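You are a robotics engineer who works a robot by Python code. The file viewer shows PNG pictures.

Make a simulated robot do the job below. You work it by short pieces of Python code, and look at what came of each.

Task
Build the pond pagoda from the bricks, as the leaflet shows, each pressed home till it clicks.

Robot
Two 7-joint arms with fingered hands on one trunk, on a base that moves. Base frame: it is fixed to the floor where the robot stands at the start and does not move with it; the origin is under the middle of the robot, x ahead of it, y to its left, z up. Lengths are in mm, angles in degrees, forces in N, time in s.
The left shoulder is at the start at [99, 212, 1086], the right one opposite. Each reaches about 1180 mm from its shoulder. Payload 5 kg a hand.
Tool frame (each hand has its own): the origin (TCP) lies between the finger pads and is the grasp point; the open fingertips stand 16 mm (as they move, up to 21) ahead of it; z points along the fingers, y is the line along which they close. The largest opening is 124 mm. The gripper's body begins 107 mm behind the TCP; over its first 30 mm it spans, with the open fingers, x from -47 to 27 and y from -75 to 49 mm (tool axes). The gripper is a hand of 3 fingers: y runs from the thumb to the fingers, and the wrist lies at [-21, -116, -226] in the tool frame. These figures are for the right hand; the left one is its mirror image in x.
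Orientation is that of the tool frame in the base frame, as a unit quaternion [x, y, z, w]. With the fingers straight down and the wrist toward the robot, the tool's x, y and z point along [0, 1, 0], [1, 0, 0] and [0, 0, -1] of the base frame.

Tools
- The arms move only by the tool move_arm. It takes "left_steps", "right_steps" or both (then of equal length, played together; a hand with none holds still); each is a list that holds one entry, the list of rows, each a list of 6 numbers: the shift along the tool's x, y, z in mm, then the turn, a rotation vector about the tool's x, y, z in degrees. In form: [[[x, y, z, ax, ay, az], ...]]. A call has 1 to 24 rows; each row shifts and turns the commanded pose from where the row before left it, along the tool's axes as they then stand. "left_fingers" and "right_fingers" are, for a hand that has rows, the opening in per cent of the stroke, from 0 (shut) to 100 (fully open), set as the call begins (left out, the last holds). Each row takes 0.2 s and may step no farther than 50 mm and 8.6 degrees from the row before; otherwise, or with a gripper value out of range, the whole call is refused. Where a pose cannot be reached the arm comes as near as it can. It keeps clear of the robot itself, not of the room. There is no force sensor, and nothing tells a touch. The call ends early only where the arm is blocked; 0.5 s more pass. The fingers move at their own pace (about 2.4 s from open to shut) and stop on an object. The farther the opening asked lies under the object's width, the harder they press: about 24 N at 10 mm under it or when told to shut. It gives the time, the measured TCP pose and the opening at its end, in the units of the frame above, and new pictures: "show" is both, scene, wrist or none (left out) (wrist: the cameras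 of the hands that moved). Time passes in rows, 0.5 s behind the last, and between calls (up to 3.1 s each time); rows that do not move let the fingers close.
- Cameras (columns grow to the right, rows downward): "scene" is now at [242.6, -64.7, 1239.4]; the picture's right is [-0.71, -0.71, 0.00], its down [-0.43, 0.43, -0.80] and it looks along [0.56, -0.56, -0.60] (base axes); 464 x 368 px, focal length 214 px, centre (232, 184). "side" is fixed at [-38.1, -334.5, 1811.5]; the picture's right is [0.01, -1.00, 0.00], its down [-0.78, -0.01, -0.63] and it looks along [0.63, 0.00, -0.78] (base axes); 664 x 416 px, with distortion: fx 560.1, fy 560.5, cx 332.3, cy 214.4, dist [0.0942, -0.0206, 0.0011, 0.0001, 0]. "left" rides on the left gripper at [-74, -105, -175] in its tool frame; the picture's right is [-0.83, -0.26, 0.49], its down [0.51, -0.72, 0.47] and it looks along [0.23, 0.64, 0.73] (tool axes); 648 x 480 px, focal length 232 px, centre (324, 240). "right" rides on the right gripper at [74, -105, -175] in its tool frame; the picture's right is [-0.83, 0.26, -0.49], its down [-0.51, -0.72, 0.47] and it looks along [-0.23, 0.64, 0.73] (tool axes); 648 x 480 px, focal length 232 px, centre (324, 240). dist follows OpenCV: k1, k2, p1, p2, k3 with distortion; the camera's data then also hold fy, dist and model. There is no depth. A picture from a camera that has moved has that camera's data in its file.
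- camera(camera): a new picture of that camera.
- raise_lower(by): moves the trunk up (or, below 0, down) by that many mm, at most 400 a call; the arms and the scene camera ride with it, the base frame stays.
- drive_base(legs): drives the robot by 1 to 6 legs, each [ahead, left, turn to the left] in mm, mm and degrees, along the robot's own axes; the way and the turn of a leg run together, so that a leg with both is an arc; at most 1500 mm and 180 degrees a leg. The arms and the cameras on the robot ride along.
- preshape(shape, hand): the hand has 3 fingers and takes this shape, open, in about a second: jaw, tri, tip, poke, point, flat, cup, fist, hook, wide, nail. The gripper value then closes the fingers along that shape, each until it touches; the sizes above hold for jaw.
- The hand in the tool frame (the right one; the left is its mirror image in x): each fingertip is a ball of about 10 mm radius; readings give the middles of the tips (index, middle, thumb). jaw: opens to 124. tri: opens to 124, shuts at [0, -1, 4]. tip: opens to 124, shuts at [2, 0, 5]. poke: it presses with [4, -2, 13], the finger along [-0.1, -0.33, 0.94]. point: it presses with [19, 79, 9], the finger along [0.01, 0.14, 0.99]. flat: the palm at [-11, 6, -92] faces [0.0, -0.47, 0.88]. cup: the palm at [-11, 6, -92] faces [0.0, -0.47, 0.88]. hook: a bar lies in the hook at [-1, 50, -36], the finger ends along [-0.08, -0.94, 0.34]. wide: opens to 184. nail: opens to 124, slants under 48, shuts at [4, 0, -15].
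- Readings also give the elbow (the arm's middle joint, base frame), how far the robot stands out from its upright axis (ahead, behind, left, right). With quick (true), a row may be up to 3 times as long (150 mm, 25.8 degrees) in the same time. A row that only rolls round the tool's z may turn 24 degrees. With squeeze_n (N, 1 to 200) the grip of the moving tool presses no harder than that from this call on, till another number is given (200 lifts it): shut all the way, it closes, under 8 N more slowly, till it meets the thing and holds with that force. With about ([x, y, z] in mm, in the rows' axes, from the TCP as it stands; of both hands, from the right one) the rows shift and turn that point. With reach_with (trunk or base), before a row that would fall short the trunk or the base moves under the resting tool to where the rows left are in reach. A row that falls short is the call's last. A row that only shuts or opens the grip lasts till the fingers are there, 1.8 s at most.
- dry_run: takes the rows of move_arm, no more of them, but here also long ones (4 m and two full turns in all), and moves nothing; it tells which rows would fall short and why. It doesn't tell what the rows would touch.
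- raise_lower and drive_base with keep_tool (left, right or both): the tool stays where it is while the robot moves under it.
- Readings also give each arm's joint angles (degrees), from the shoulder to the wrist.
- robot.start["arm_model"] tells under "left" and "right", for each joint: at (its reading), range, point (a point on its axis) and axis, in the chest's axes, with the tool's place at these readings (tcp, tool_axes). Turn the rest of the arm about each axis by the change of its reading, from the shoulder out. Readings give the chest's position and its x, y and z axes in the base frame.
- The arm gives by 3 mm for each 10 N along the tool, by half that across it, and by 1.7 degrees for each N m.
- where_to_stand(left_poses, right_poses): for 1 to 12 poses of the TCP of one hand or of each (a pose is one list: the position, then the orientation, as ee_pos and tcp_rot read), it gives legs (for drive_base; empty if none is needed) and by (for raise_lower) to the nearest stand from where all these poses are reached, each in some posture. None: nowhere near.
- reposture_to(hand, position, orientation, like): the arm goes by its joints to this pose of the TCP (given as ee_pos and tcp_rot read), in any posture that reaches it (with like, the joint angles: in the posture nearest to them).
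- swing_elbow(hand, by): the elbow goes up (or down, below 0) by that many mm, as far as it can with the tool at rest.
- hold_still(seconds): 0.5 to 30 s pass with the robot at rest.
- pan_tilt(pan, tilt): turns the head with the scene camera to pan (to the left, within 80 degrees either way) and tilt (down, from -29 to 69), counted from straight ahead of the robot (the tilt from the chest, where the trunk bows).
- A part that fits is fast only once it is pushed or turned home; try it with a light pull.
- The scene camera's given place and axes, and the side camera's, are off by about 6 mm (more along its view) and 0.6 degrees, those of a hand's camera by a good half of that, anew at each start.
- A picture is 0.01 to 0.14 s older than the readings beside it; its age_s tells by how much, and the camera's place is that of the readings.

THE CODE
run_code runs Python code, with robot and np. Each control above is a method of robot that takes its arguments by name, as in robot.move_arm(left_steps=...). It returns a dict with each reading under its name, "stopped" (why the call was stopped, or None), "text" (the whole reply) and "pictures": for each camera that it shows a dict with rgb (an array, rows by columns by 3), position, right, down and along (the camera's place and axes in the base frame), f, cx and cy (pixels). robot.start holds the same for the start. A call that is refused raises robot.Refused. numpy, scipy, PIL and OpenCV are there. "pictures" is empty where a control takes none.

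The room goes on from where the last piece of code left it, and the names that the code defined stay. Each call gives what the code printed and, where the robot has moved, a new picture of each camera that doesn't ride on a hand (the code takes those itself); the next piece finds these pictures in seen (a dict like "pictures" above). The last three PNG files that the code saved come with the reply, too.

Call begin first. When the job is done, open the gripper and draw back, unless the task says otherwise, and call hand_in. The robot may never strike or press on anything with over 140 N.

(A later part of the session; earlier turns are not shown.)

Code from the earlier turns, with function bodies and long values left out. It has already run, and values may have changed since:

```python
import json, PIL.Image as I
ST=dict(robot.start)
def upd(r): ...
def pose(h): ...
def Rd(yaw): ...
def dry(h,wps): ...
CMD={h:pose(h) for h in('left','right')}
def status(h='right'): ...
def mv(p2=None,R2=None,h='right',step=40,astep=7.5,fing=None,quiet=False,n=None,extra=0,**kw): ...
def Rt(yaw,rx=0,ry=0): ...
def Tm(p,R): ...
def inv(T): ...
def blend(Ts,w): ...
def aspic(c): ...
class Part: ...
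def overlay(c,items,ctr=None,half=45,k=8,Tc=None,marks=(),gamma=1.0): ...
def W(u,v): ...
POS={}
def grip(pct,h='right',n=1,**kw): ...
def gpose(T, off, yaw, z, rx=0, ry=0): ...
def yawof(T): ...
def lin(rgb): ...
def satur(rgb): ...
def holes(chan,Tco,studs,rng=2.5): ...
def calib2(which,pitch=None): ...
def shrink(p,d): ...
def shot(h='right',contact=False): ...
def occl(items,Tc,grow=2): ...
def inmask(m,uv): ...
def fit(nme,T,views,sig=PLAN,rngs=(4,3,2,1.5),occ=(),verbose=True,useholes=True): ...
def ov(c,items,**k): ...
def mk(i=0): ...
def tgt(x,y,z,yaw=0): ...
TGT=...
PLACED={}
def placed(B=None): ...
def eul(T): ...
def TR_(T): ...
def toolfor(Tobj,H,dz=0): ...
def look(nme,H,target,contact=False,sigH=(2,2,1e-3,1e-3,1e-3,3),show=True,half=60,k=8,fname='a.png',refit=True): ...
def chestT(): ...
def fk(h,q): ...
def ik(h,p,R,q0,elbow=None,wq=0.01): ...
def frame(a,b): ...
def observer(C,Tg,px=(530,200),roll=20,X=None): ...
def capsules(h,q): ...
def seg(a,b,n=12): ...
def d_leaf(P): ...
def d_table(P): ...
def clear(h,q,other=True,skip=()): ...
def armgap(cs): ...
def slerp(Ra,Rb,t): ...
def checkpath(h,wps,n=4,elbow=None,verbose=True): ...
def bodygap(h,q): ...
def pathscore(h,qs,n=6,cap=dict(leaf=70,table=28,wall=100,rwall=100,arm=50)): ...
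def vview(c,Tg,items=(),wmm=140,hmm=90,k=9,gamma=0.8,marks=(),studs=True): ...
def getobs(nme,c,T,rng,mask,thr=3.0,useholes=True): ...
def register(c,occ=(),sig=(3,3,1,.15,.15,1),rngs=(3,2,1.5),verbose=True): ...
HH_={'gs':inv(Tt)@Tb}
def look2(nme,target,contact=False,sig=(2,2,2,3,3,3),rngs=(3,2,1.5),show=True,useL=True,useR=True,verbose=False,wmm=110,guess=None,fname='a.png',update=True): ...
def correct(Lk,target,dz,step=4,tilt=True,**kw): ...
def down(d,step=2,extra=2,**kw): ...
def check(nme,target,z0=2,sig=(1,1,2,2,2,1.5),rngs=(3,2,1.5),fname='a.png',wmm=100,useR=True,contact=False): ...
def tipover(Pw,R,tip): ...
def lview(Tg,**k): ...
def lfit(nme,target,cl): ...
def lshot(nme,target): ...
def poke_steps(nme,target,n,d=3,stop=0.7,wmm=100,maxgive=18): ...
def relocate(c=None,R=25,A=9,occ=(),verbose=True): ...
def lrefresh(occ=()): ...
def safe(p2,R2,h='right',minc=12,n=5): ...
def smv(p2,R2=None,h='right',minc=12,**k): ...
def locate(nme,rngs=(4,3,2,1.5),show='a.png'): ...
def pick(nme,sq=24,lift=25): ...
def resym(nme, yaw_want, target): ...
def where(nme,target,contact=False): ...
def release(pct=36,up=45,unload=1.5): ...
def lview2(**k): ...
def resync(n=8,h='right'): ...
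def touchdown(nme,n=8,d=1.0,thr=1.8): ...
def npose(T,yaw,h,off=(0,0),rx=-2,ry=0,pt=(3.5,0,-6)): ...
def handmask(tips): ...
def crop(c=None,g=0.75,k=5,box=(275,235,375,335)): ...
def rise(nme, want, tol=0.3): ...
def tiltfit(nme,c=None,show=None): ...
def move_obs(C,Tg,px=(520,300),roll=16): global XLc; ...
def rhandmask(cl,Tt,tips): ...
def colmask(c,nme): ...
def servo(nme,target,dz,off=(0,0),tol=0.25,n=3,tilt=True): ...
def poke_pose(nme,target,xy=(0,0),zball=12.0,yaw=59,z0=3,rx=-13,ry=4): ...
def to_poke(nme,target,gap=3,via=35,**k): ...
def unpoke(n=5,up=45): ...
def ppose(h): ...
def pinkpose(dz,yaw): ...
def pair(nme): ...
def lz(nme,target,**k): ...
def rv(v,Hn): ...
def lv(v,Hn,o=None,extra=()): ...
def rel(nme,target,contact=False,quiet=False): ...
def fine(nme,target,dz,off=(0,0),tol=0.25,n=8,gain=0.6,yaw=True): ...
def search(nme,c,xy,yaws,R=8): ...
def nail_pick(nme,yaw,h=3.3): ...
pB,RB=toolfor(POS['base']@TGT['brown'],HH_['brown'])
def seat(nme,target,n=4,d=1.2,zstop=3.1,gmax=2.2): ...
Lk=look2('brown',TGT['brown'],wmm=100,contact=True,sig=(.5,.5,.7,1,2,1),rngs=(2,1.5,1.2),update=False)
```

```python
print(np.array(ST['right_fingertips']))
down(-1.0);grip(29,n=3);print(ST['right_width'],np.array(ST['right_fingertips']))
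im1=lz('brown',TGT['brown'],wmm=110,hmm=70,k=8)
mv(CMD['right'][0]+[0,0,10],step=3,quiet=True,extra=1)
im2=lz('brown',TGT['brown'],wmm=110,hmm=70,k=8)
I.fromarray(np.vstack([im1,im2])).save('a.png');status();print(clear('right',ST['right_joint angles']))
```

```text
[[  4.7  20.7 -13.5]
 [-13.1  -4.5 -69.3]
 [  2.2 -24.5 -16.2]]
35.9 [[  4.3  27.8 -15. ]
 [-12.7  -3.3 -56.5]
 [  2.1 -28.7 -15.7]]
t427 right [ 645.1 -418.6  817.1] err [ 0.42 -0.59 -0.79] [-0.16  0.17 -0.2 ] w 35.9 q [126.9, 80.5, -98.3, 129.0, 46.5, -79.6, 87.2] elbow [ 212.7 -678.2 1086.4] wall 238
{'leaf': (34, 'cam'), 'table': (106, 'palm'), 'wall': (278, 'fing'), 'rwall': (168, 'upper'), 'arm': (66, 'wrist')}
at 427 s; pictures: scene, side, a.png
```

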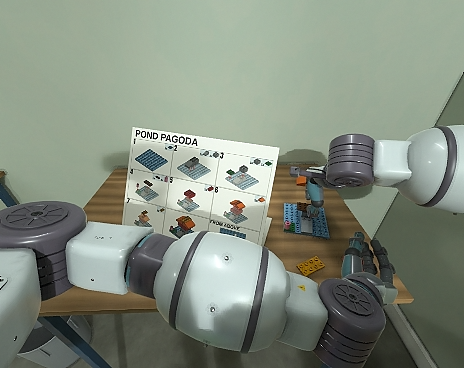

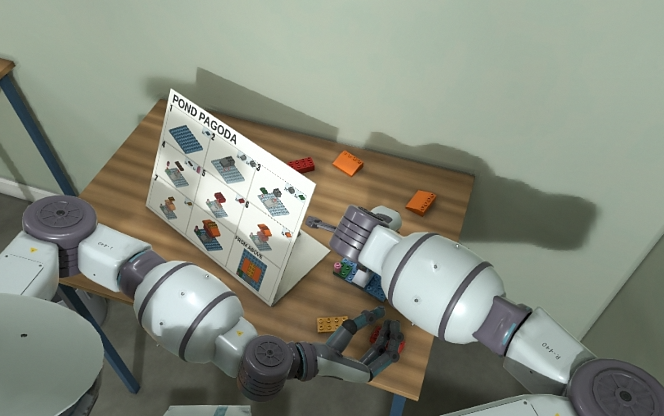

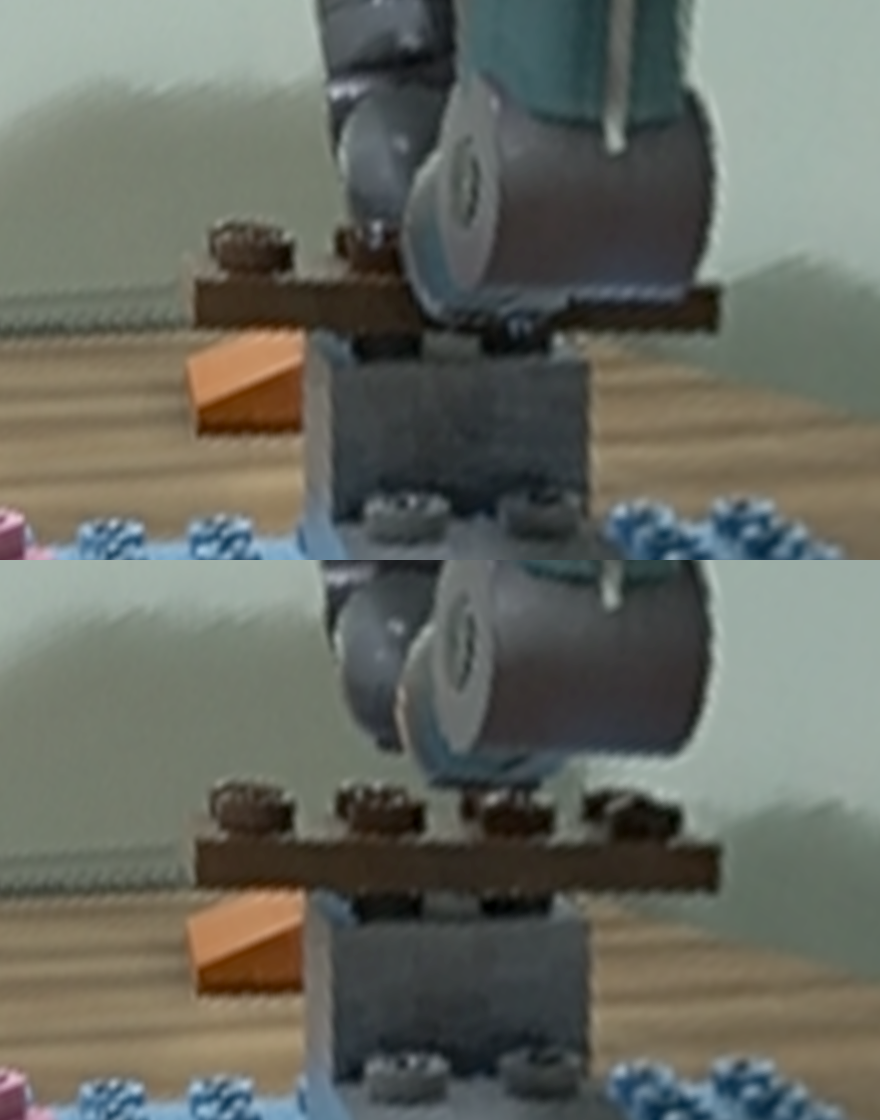

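```python
smv(CMD['right'][0]+[-2,-6,22],step=8)
smv([635,-460,870],Rt(0),step=20,astep=5,extra=1)
occ=[('brown',POS['base']@TGT['brown']@Tm((0,0,3),np.eye(3)))]
relocate(occ=occ);lrefresh(occ);Lk=check('brown',TGT['brown'],z0=3)
```

```text
right [ 643.3 -424.8  840.6] elbow [206.0, -680.5, 1088.8] err [ 0.62 -0.79  0.71] {'leaf': (44, 'cam'), 'arm': (77, 'thumb')}
right [ 635.7 -460.3  870.1] elbow [128.2, -691.0, 1087.3] err [ 0.7 -0.3  0.1] {'arm': (86, 'thumb')}
  fit base edges 82 holes 26 med 0.08 dx [-0.2   0.13 -0.43  0.01  0.05  0.03] -> [ 645.43 -414.43  760.37] [  0.01   0.05 -32.4 ]
base moved [-0.2   0.13  0.  ] 0.03 now [ 645.43 -414.43  760.8 ] -32.4
  fit base edges 64 holes 4 med 0.14 dx [ 0.12 -0.31  0.07  0.01  0.    0.  ] -> [ 645.36 -414.75  760.87] [  0.01   0.   -32.4 ]
brown rel [0.05 0.11 3.62] [-1.22 -1.35 -0.29] | inhand [45.97 10.   61.13] | n [128, 115] med 0.19 | base [ 0.   -0.01 -0.42] -0.01 | tool-cmd [ 0.29 -0.16  0.44] w 35.9
at 430 s; pictures: scene, side, a.png
```

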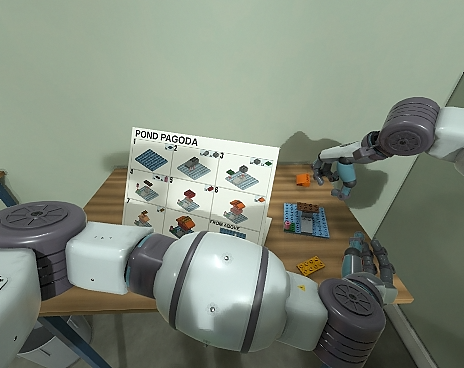

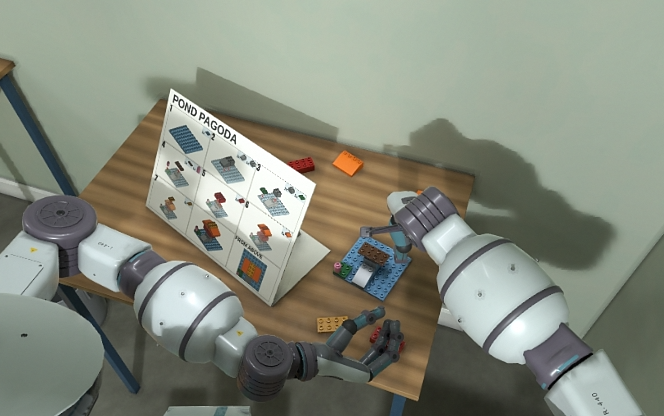

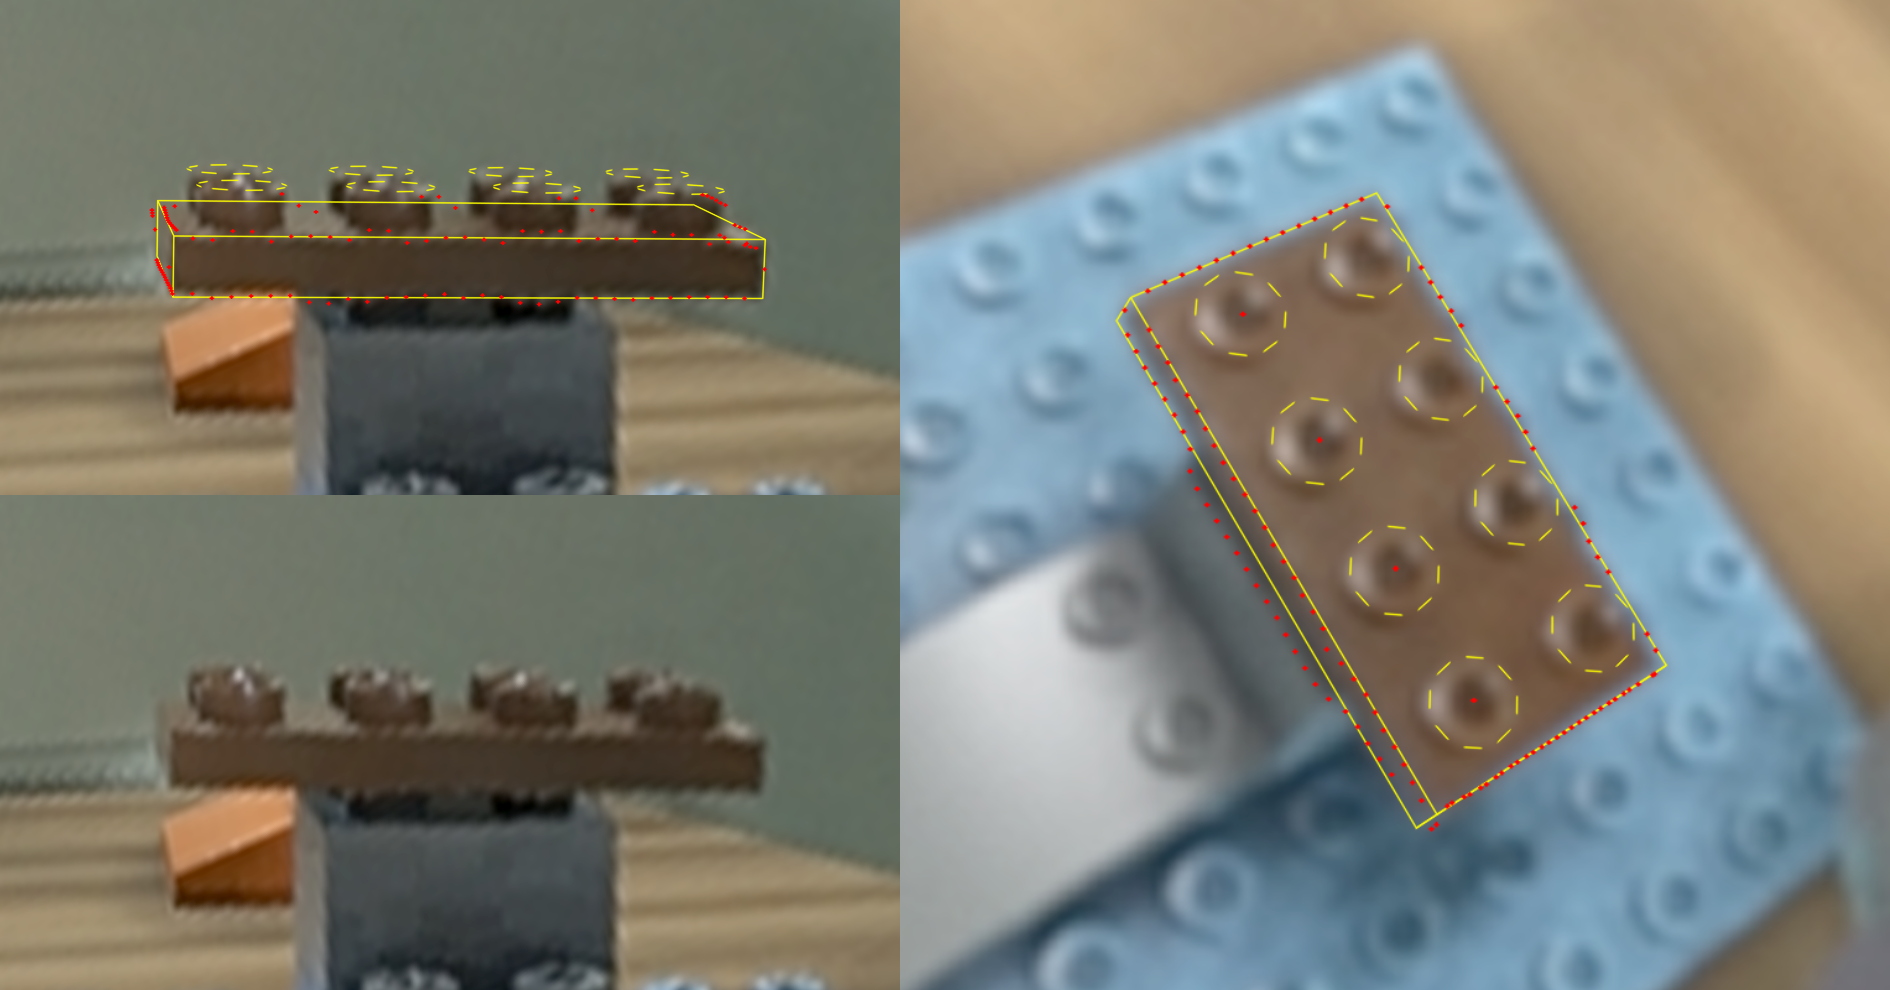

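```python
smv([635,-460,885],Rt(59,-13,4),step=20,astep=6)
upd(robot.preshape(shape='poke',hand='right'));upd(robot.hold_still(seconds=1))
print(ST['right_fingertips'],ST['right_width'])
to_poke('brown',TGT['brown'],gap=4,via=30,xy=(-3,0),zball=12,yaw=59,z0=3)
I.fromarray(lz('brown',TGT['brown'],wmm=130,hmm=100,k=8)).save('a.png');status()
```

```text
right [ 634.5 -459.1  885. ] elbow [144.3, -689.9, 1088.4] err [-0.5  0.9  0. ] {}
[[4.4, 0.5, 3.9], [-13.0, -3.9, -56.6], [7.9, -3.7, -50.6]] 0.0
right [ 646.5 -421.7  875.1] elbow [160.8, -685.0, 1086.7] err [-0.46 -0.76  0.1 ] {}
t438 right [ 647.9 -420.9  834.1] err [ 0.94  0.04 -0.06] [ 0.15 -0.17 -0.22] w 0.0 q [119.1, 85.9, -90.5, 104.4, 131.1, -51.0, -57.2] elbow [ 165.3 -684.9 1081.1] wall 216
at 438 s; pictures: scene, side, a.png
```

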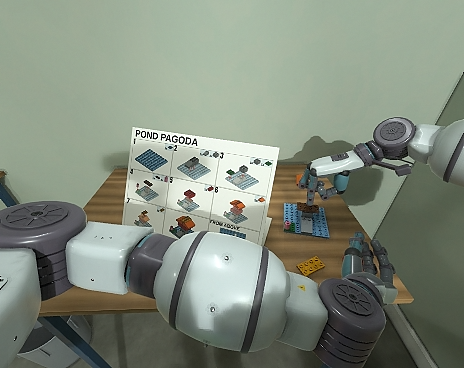

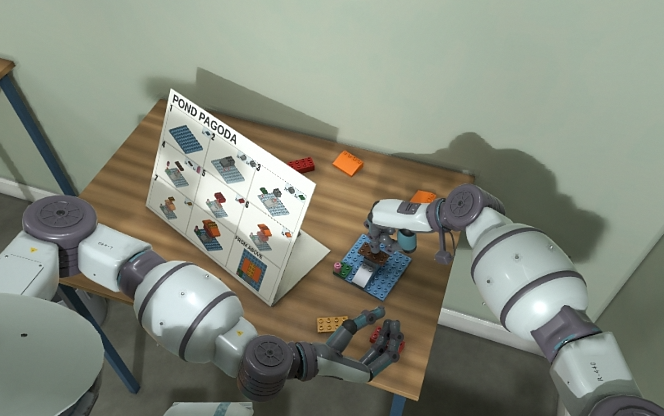

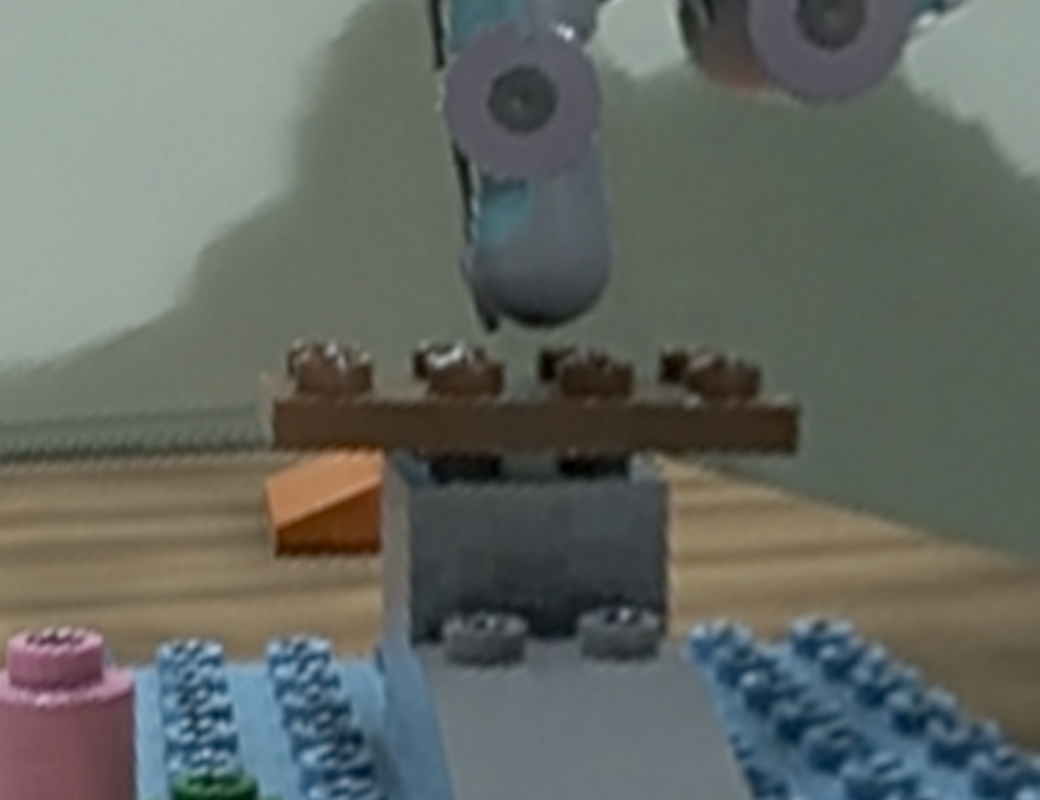

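```python
down(2)
poke_steps('brown',TGT['brown'],6,d=2.5,stop=0.7,maxgive=13)
```

```text
give [ 1.64  0.24 -0.66] corners [ 2.41 -0.82  4.11  0.87] tip [4.4, 0.5, 3.9]
give [-0.16 -0.46  1.14] corners [ 2.49 -0.79  3.77  0.5 ] tip [4.4, 0.5, 3.9]
give [0.84 1.34 3.24] corners [ 1.42 -1.97  4.01  0.63] tip [5.1, 0.2, 4.5]
give [-0.56 -0.36  4.04] corners [-0.27  0.63  4.    4.9 ] tip [3.8, 1.6, 4.0]
give [ 0.24 -0.86  4.24] corners [-0.31  3.02 -0.11  3.21] tip [4.0, 1.7, 3.5]
give [1.84 0.94 6.64] corners [-0.43  2.83 -0.16  3.1 ] tip [5.0, 0.3, 4.8]
at 445 s; pictures: scene, side, a.png
```

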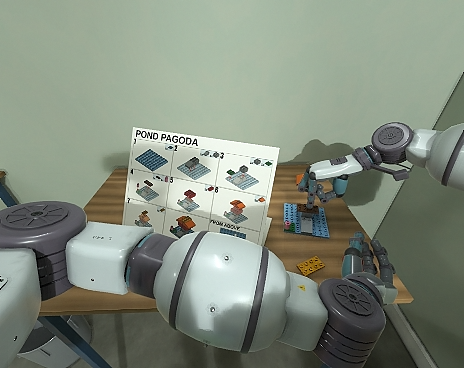

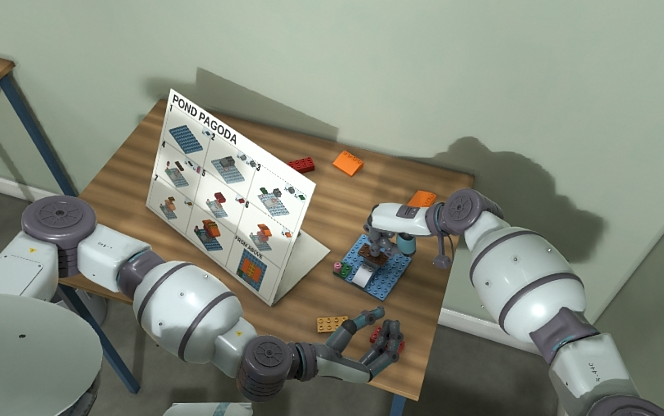

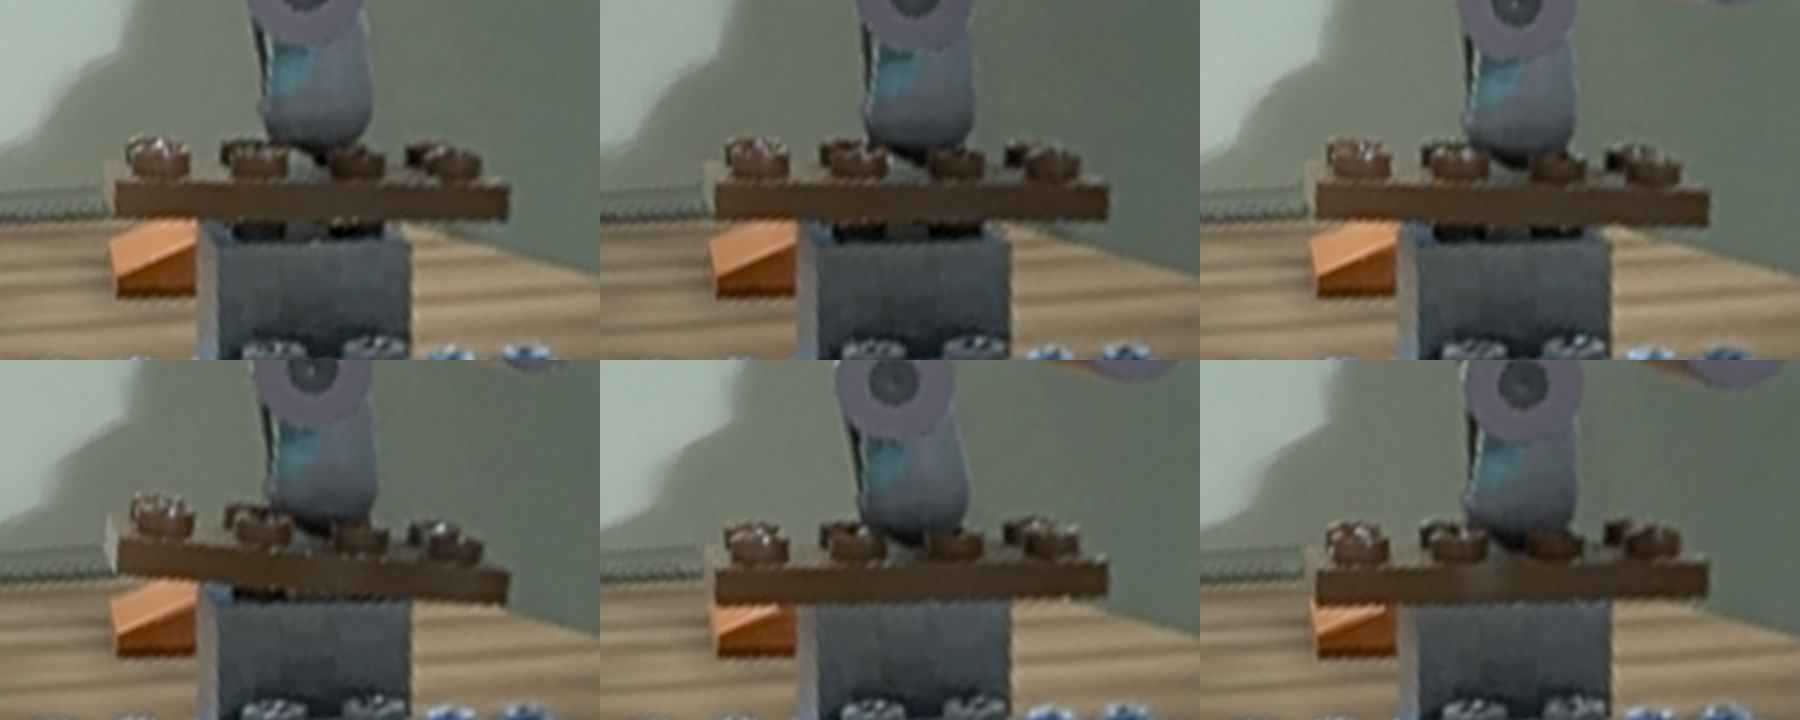

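```python
poke_steps('brown',TGT['brown'],2,d=2.0,stop=-9,maxgive=13)
unpoke(4,40)
occ=[('brown',POS['base']@TGT['brown'])]
relocate(occ=occ);lrefresh(occ);Lk=check('brown',TGT['brown'],z0=0.5)
```

```text
give [1.64 0.64 8.64] corners [-0.37  2.82 -0.22  2.96] tip [5.4, 1.1, 3.6]
give [ 1.84  0.84 10.94] corners [-0.53  0.4  -0.47  0.47] tip [3.7, 0.9, 4.3]
  fit base edges 70 holes 28 med 0.10 dx [ 0.17  1.81 -0.41 -0.    0.08  0.15] -> [ 645.46 -414.68  760.39] [ -0.     0.08 -32.25]
base moved [ 0.17 -0.19  0.  ] 0.15 now [ 645.46 -414.68  760.8 ] -32.25
  fit base edges 64 holes 4 med 0.14 dx [-0.15 -0.52 -0.05  0.04  0.01  0.08] -> [ 645.07 -415.04  760.75] [  0.04   0.01 -32.18]
brown rel [ 0.2   0.09 -0.04] [-0.52 -0.47  0.02] | inhand [ 0.51 -8.63 60.09] | n [126, 111] med 0.30 | base [ 0.   -0.   -0.43] -0.01 | tool-cmd [-0.18 -0.35  0.71] w 0.0
at 452 s; pictures: scene, side, a.png
```

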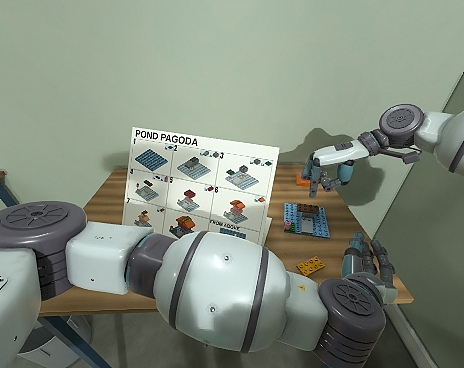

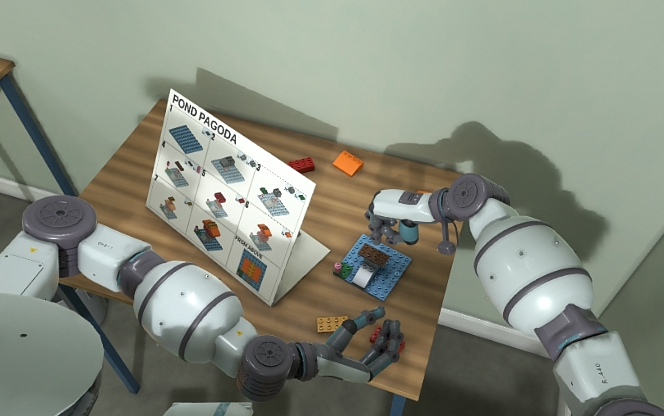

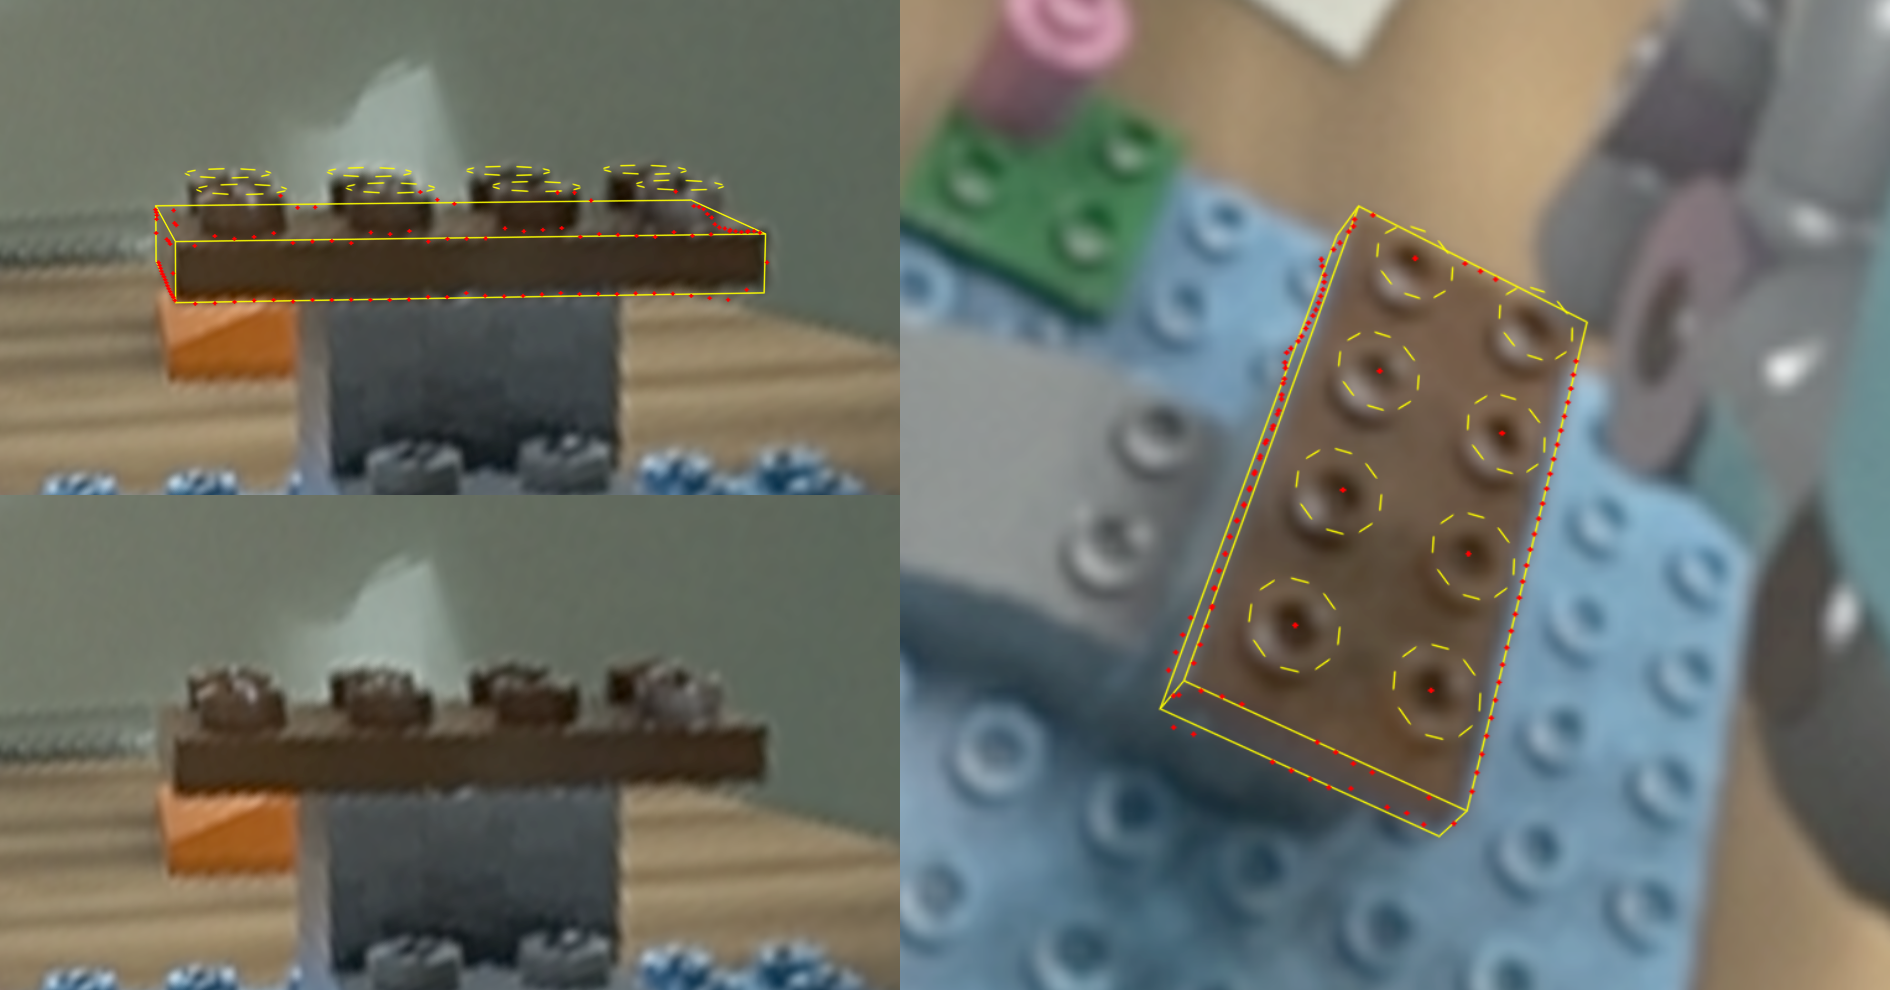

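```python
PLACED['brown']=TGT['brown']
print([ (j['range']) for j in robot.start['arm_model']['right']['joints']] if 'joints' in robot.start['arm_model']['right'] else robot.start['arm_model']['right'])
print({k:(POS[k][:3,3].round(1),round(yawof(POS[k]),1)) for k in ['red1','red2','or1','or2','yellow']})
```

```text
{'at': [72.61, 121.23, -40.12, 108.97, 115.39, -45.78, -2.94], 'range': [[-66.0, 170.0], [-23.0, 147.0], [-147.0, 147.0], [2.0, 144.0], [-164.0, 164.0], [-115.0, 115.0], [-172.0, 172.0]], 'point': [[20.0, -128.0, 0.0], [20.0, -211.7, 0.0], [-51.0, -334.5, 22.2], [-189.6, -632.8, 94.4], [-74.1, -671.1, 174.7], [188.5, -682.5, 320.0], [241.1, -682.6, 304.2]], 'axis': [[0.0, -1.0, 0.0], [-0.2988, 0.0, -0.9543], [-0.4947, -0.8551, 0.1549], [-0.4315, 0.3964, 0.8103], [0.8742, -0.0379, 0.4841], [-0.0161, -0.9987, -0.049], [0.9575, -0.0013, -0.2885]], 'slides': [False, False, False, False, False, False, False], 'tcp': [415.2, -661.5, 206.6], 'tool_axes': [[0.0013, 1.0, -0.0001], [0.8066, -0.001, 0.5911], [0.5911, -0.0008, -0.8066]]}
{'red1': (array([ 942.2, -241.7,  760.8]), np.float64(-70.8)), 'red2': (array([ 462.1, -438. ,  760.8]), np.float64(-124.2)), 'or1': (array([ 952.4, -363.5,  760.8]), np.float64(-40.8)), 'or2': (array([ 828.9, -536.9,  760.8]), np.float64(-123.9)), 'yellow': (array([ 501.9, -328.4,  760.8]), np.float64(-85.2))}
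at 452 s; pictures: none, as the robot has not moved
```

```python
T=POS['red1']
for yr in (90,180,0):
    p,R=gpose(T,(0,0),yr,20.5);print('yaw',yr,round(yawof(T)+yr))
    checkpath('right',[((720,-450,900),Rd(40)),((850,-400,880),Rd((40+yawof(T)+yr)/2)),(p+[0,0,70],R),(p,R)],n=3)
print(dry('right',[((720,-450,900),Rd(40)),((850,-400,880),Rd(30)),(gpose(T,(0,0),90,90)),(gpose(T,(0,0),90,20.5))])[:900])
```

```text
yaw 90 19
[ 720. -450.  900.] [127.  79. -86. 102. 103. -59. -21.] [ 224. -675. 1094.] {'leaf': (123, 'palm'), 'table': (188, 'palm'), 'wall': (212, 'palm'), 'rwall': (174, 'upper'), 'arm': (157, 'upper')}
[ 850. -400.  880.] [126.  64. -89.  88.  94. -55.  -6.] [ 343. -625. 1093.] {'leaf': (96, 'cam'), 'table': (168, 'palm'), 'wall': (101, 'fing'), 'rwall': (260, 'upper'), 'arm': (136, 'upper')}
[ 942.15 -241.72  851.3 ] [126.  45. -92.  81.  78. -53.  21.] [ 460. -528. 1092.] {'leaf': (21, 'bulge'), 'table': (139, 'palm'), 'wall': (60, 'fing'), 'rwall': (390, 'upper'), 'arm': (100, 'upper')}
[ 942.15 -241.72  781.3 ] [122.  45. -94.  80.  75. -48.  22.] [ 462. -525. 1062.] {'leaf': (1, 'bulge'), 'table': (69, 'palm'), 'wall': (60, 'fing'), 'rwall': (394, 'upper'), 'arm': (90, 'upper')}
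worst {'leaf': (1, 'bulge'), 'table': (69, 'palm'), 'wall': (60, 'fing'), 'rwall': (150, 'upper'), 'arm': (90, 'upper')}
yaw 180 109
[ 720. -450.  900.] [127.  79. -86. 102. 103. -59. -21.] [ 224. -675. 1094.] {'leaf': (123, 'palm'), 'table': (188, 'palm'), 'wall': (212, 'palm'), 'rwall': (174, 'upper'), 'arm': (157, 'upper')}
[ 850. -400.  880.] [123.  55. -82.  69. 119. -76. -64.] [ 403. -584. 1078.] {'leaf': (156, 'fing'), 'table': (168, 'palm'), 'wall': (71, 'fore'), 'rwall': (319, 'upper'), 'arm': (117, 'upper')}
[ 942.15 -241.72  851.3 ] [ 124.   21.  -83.   27.  120.  -99. -100.] [ 557. -353. 1075.] {'leaf': (20, 'fore'), 'table': (139, 'palm'), 'wall': (-24, 'fore'), 'rwall': (571, 'upper'), 'arm': (45, 'upper')}
[ 942.15 -241.72  781.3 ] [ 119.   20.  -84.   24.  120.  -96. -104.] [ 559. -341. 1041.] {'leaf': (-11, 'fore'), 'table': (69, 'palm'), 'wall': (-24, 'fore'), 'rwall': (571, 'upper'), 'arm': (26, 'upper')}
worst {'leaf': (-11, 'fore'), 'table': (69, 'palm'), 'wall': (-24, 'fore'), 'rwall': (150, 'upper'), 'arm': (26, 'upper')}
yaw 0 -71
[ 720. -450.  900.] [127.  79. -86. 102. 103. -59. -21.] [ 224. -675. 1094.] {'leaf': (123, 'palm'), 'table': (188, 'palm'), 'wall': (212, 'palm'), 'rwall': (174, 'upper'), 'arm': (157, 'upper')}
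[ 850. -400.  880.] [127.  62. -89.  98.  60. -69.  57.] [ 354. -619. 1095.] {'leaf': (74, 'cam'), 'table': (168, 'palm'), 'wall': (86, 'fing'), 'rwall': (269, 'upper'), 'arm': (134, 'upper')}
[ 942.15 -241.72  851.3 ] [ 125.   29.  -90.   72.   55. -103.  110.] [ 535. -413. 1083.] {'leaf': (-23, 'bulge'), 'table': (139, 'palm'), 'wall': (67, 'fing'), 'rwall': (523, 'upper'), 'arm': (61, 'upper')}
[ 942.15 -241.72  781.3 ] [121.  29. -92.  71.  53. -99. 112.] [ 535. -409. 1050.] {'leaf': (-64, 'bulge'), 'table': (69, 'palm'), 'wall': (67, 'fing'), 'rwall': (527, 'upper'), 'arm': (47, 'upper')}
worst {'leaf': (-64, 'bulge'), 'table': (69, 'palm'), 'wall': (67, 'fing'), 'rwall': (150, 'upper'), 'arm': (47, 'upper')}
every row is in reach
right fingertips at the last pose, as now bent (base frame): [[941.0, -236.0, 776.0], [942.0, -254.0, 837.0], [935.0, -234.0, 830.0]]
at 452 s; pictures: scene, side
```

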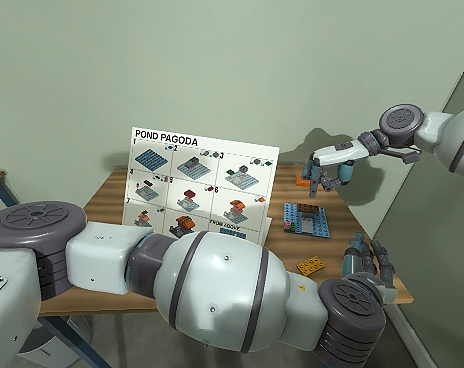

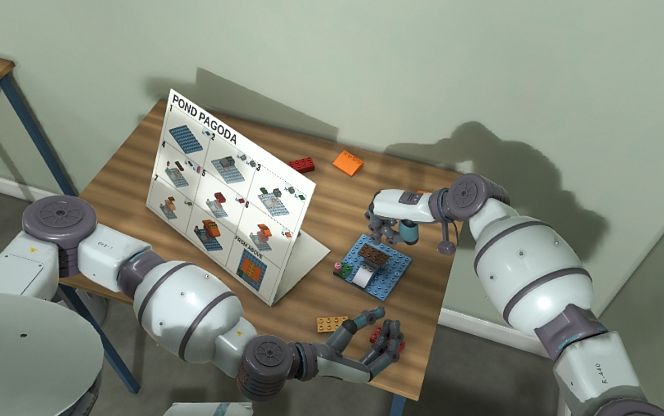

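```python
q0=np.array([122,45,-94,80,75,-48,22.])
for rx,ry in [(0,0),(0,10),(0,15),(6,10),(6,15),(8,20)]:
  for elz in (None,1150):
    p,R=gpose(T,(0,0),90,20.5,rx,ry)
    q,e,pts=ik('right',p,R,q0,elbow=None if elz is None else np.array([462,-525,elz]));print(rx,ry,elz,round(e,1),q.round(),pts[3].round(),clear('right',q))
```

```text
0 0 None 0.0 [122.  45. -94.  80.  75. -48.  22.] [ 462. -525. 1062.] {'leaf': (1, 'bulge'), 'table': (69, 'palm'), 'wall': (60, 'fing'), 'rwall': (394, 'upper'), 'arm': (90, 'upper')}
0 0 1150 0.0 [ 135.   43. -115.   80.   85.  -38.   25.] [ 471. -512. 1133.] {'leaf': (4, 'bulge'), 'table': (69, 'palm'), 'wall': (60, 'fing'), 'rwall': (409, 'upper'), 'arm': (106, 'upper')}
0 10 None 0.0 [119.  46. -89.  76.  87. -46.  14.] [ 456. -529. 1044.] {'leaf': (25, 'bulge'), 'table': (67, 'palm'), 'wall': (53, 'fing'), 'rwall': (387, 'upper'), 'arm': (85, 'upper')}
0 10 1150 0.0 [ 134.   43. -115.   76.  104.  -34.   12.] [ 468. -516. 1127.] {'leaf': (27, 'bulge'), 'table': (67, 'palm'), 'wall': (53, 'fing'), 'rwall': (404, 'upper'), 'arm': (106, 'upper')}
0 15 None 0.0 [116.  46. -86.  74.  93. -47.  10.] [ 454. -530. 1032.] {'leaf': (37, 'bulge'), 'table': (64, 'palm'), 'wall': (50, 'fing'), 'rwall': (386, 'upper'), 'arm': (81, 'upper')}
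0 15 1150 0.0 [ 133.   43. -115.   74.  114.  -34.    5.] [ 468. -518. 1122.] {'leaf': (37, 'bulge'), 'table': (64, 'palm'), 'wall': (50, 'fing'), 'rwall': (402, 'upper'), 'arm': (105, 'upper')}
6 10 None 0.0 [119.  43. -89.  71.  90. -53.  11.] [ 473. -510. 1048.] {'leaf': (24, 'bulge'), 'table': (65, 'palm'), 'wall': (49, 'fing'), 'rwall': (411, 'upper'), 'arm': (78, 'upper')}
6 10 1150 0.0 [ 133.   41. -113.   71.  106.  -42.    9.] [ 482. -500. 1122.] {'leaf': (28, 'bulge'), 'table': (65, 'palm'), 'wall': (49, 'fing'), 'rwall': (423, 'upper'), 'arm': (100, 'upper')}
6 15 None 0.0 [117.  43. -86.  69.  95. -54.   8.] [ 471. -511. 1036.] {'leaf': (34, 'bulge'), 'table': (62, 'palm'), 'wall': (45, 'palm'), 'rwall': (410, 'upper'), 'arm': (74, 'upper')}
6 15 1150 0.0 [ 132.   41. -113.   69.  115.  -42.    4.] [ 481. -501. 1117.] {'leaf': (37, 'bulge'), 'table': (62, 'palm'), 'wall': (45, 'palm'), 'rwall': (422, 'upper'), 'arm': (98, 'upper')}
8 20 None 0.0 [116.  42. -82.  65. 100. -57.   5.] [ 475. -503. 1026.] {'leaf': (42, 'bulge'), 'table': (59, 'palm'), 'wall': (38, 'palm'), 'rwall': (419, 'upper'), 'arm': (66, 'upper')}
8 20 1150 0.0 [ 131.   40. -112.   65.  123.  -45.   -1.] [ 487. -495. 1110.] {'leaf': (45, 'bulge'), 'table': (59, 'palm'), 'wall': (38, 'palm'), 'rwall': (430, 'upper'), 'arm': (95, 'upper')}
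at 452 s; pictures: none, as the robot has not moved
```

```python
smv([720,-450,900],Rt(40,0,6),step=25)
upd(robot.preshape(shape='tri',hand='right'));grip(40,n=2,squeeze_n=24)
smv([850,-400,880],Rt(30,0,13),step=25)
p,R=gpose(POS['red1'],(0,0),90,20.5,0,13)
smv(p+[-25,-35,80],R,step=20,extra=1)
c=locate('red1');status()
```

```text
right [ 719.9 -450.7  899.8] elbow [232.7, -674.5, 1094.6] err [-0.1 -0.7 -0.2] {}
right [ 849.7 -401.   880.5] elbow [355.0, -620.0, 1076.4] err [-0.3 -1.   0.5] {'wall': (89, 'palm')}
right [ 917.5 -277.5  861.9] elbow [426.0, -565.7, 1084.3] err [ 0.35 -0.78  0.6 ] {'leaf': (67, 'bulge'), 'wall': (65, 'fing')}
  fit red1 edges 119 holes 8 med 0.14 dx [-0.58  0.95  0.   -0.   -0.   -0.31] -> [ 942.86 -240.86  760.8 ] [  0.     0.   -71.08]
  in tool [  2.31  36.31 103.99]
t460 right [ 917.5 -277.5  861.9] err [ 0.35 -0.78  0.6 ] [ 0.19 -0.05  0.18] w 49.5 q [126.1, 51.3, -91.0, 79.8, 96.4, -50.4, 11.1] elbow [ 426.  -565.7 1084.3] wall 414
at 460 s; pictures: scene, side, a.png
```

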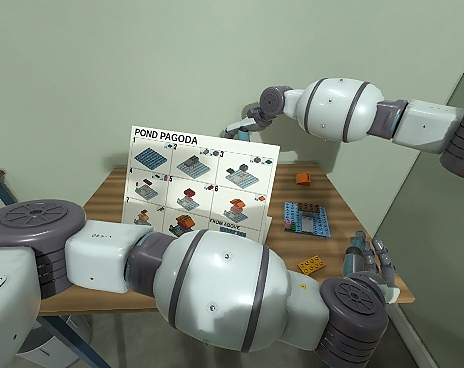

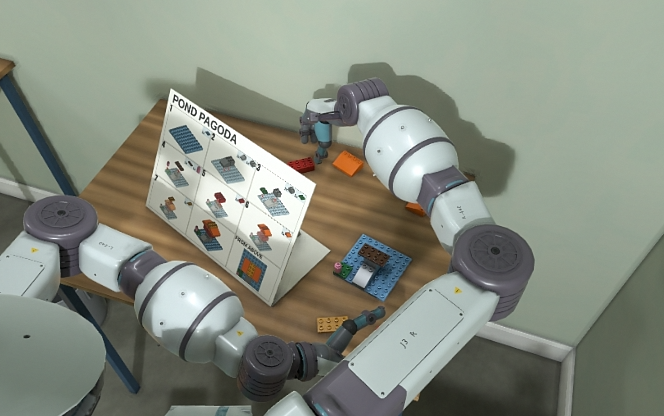

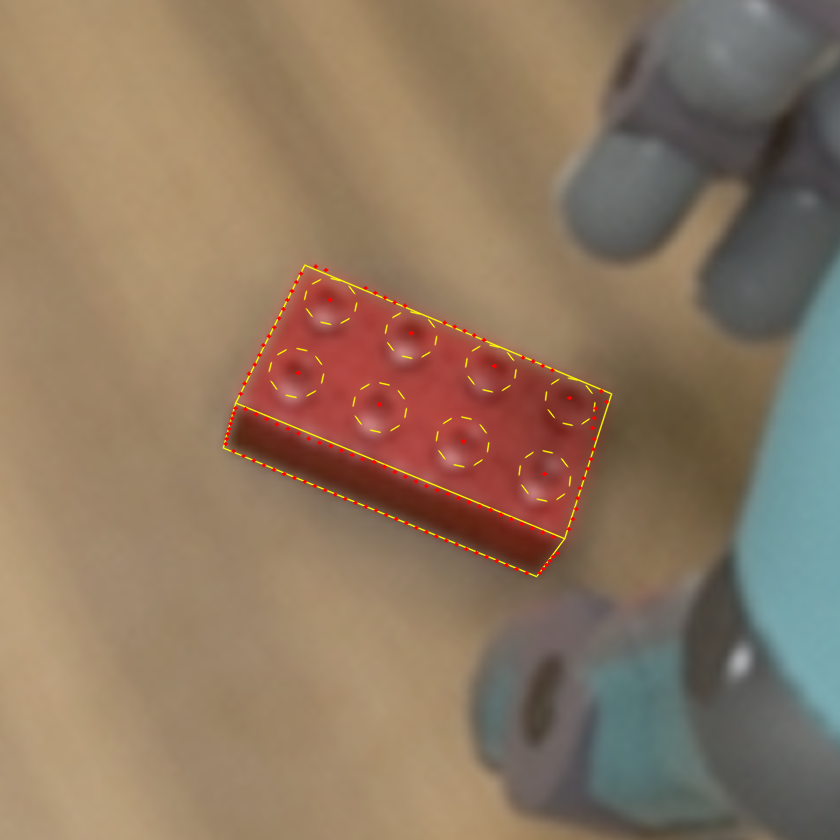

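```python
for ry in (4,6,8):
    print(ry,safe(*gpose(POS['red1'],(0,0),90,20,0,ry),minc=-99))
p,R=gpose(POS['red1'],(0,0),90,20,0,7)
smv(p+[0,0,35],R,step=12,extra=1)
c=locate('red1');status()
```

```text
4 {'leaf': (10, 'bulge'), 'table': (68, 'palm'), 'wall': (57, 'fing'), 'rwall': (355, 'upper'), 'arm': (90, 'upper')}
6 {'leaf': (15, 'bulge'), 'table': (67, 'palm'), 'wall': (56, 'fing'), 'rwall': (354, 'upper'), 'arm': (89, 'upper')}
8 {'leaf': (20, 'bulge'), 'table': (67, 'palm'), 'wall': (54, 'fing'), 'rwall': (354, 'upper'), 'arm': (89, 'upper')}
right [ 942.8 -241.8  815.6] elbow [459.1, -532.8, 1076.8] err [-0.06 -0.94 -0.2 ] {'leaf': (24, 'bulge'), 'wall': (54, 'fing')}
numpy/_core/fromnumeric.py:3860: RuntimeWarning: Mean of empty slice.
  return _methods._mean(a, axis=axis, dtype=dtype,
numpy/_core/_methods.py:144: RuntimeWarning: invalid value encountered in scalar divide
  ret = ret.dtype.type(ret / rcount)
  fit red1 edges 0 holes 0 med nan dx [0. 0. 0. 0. 0. 0.] -> [ 942.86 -240.86  760.8 ] [  0.     0.   -71.08]
  in tool [-6.45  0.06 54.69]
t462 right [ 942.8 -241.8  815.6] err [-0.06 -0.94 -0.2 ] [ 0.07 -0.01  0.07] w 49.5 q [125.8, 45.9, -94.9, 78.1, 87.5, -47.1, 17.0] elbow [ 459.1 -532.8 1076.8] wall 455
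at 462 s; pictures: scene, side, a.png
```

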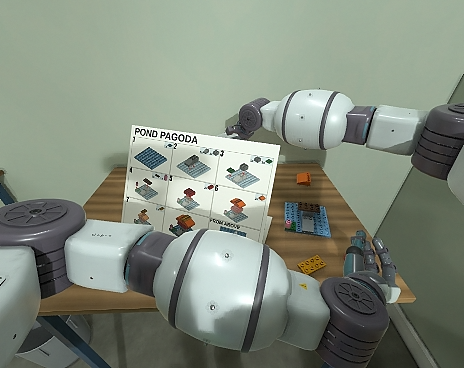

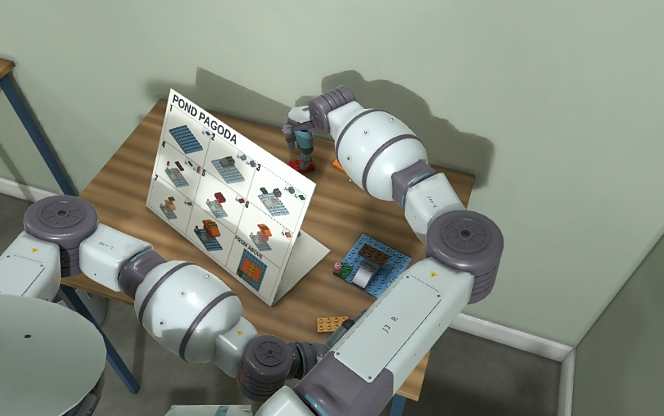

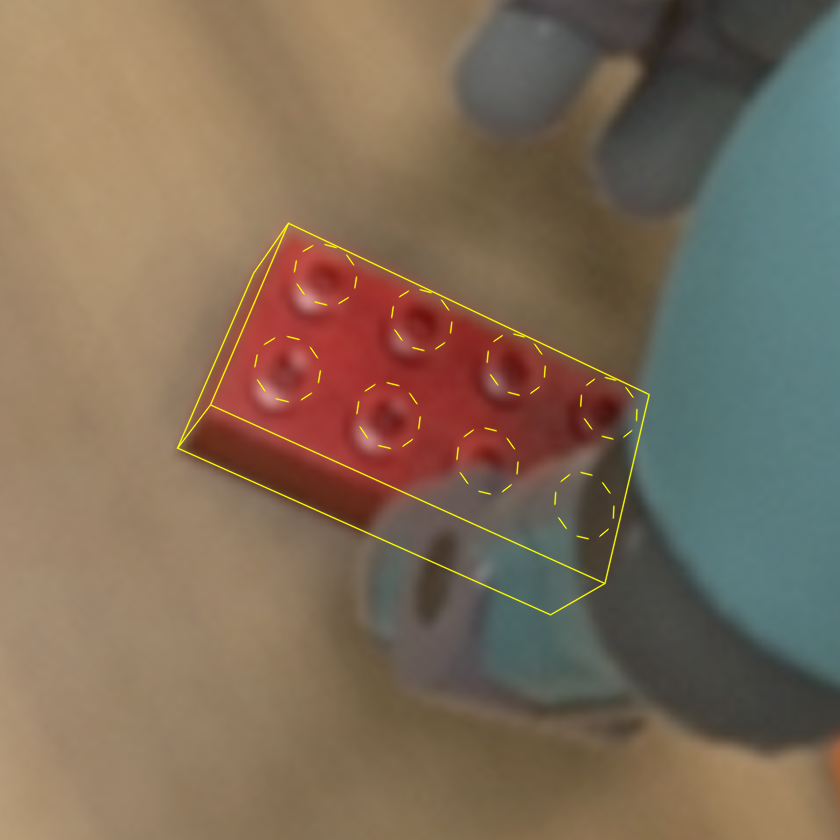

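```python
_occl0=occl
def occl(items,Tc,**k):
    keep=[it for it in items if (inv(Tc)@it[1])[2,3]>70]
    return _occl0(keep,Tc,**k)
c=locate('red1')
p,R=gpose(POS['red1'],(0,0),90,20,0,7)
smv(p,R,step=8,extra=2)
c=locate('red1');status()
```

```text
  fit red1 edges 94 holes 5 med 0.19 dx [ 0.   -0.79  0.    0.   -0.    0.07] -> [ 942.12 -241.11  760.8 ] [  0.     0.   -71.01]
  in tool [-6.45 -0.73 54.69]
right [ 941.8 -241.9  781.3] elbow [457.7, -523.7, 1062.1] err [-0.32 -0.79  0.5 ] {'leaf': (20, 'bulge'), 'table': (69, 'palm'), 'wall': (54, 'fing')}
  fit red1 edges 93 holes 6 med 0.20 dx [-0.41 -0.06 -0.    0.   -0.   -0.14] -> [ 941.93 -240.75  760.8 ] [  0.    -0.   -71.15]
  in tool [-1.77  0.04 20.24]
t464 right [ 941.8 -241.9  781.3] err [-0.32 -0.79  0.5 ] [ 0.09 -0.17 -0.01] w 49.5 q [122.9, 45.5, -95.5, 77.4, 86.2, -44.3, 16.9] elbow [ 457.7 -523.7 1062.1] wall 464
at 464 s; pictures: scene, side, a.png
```

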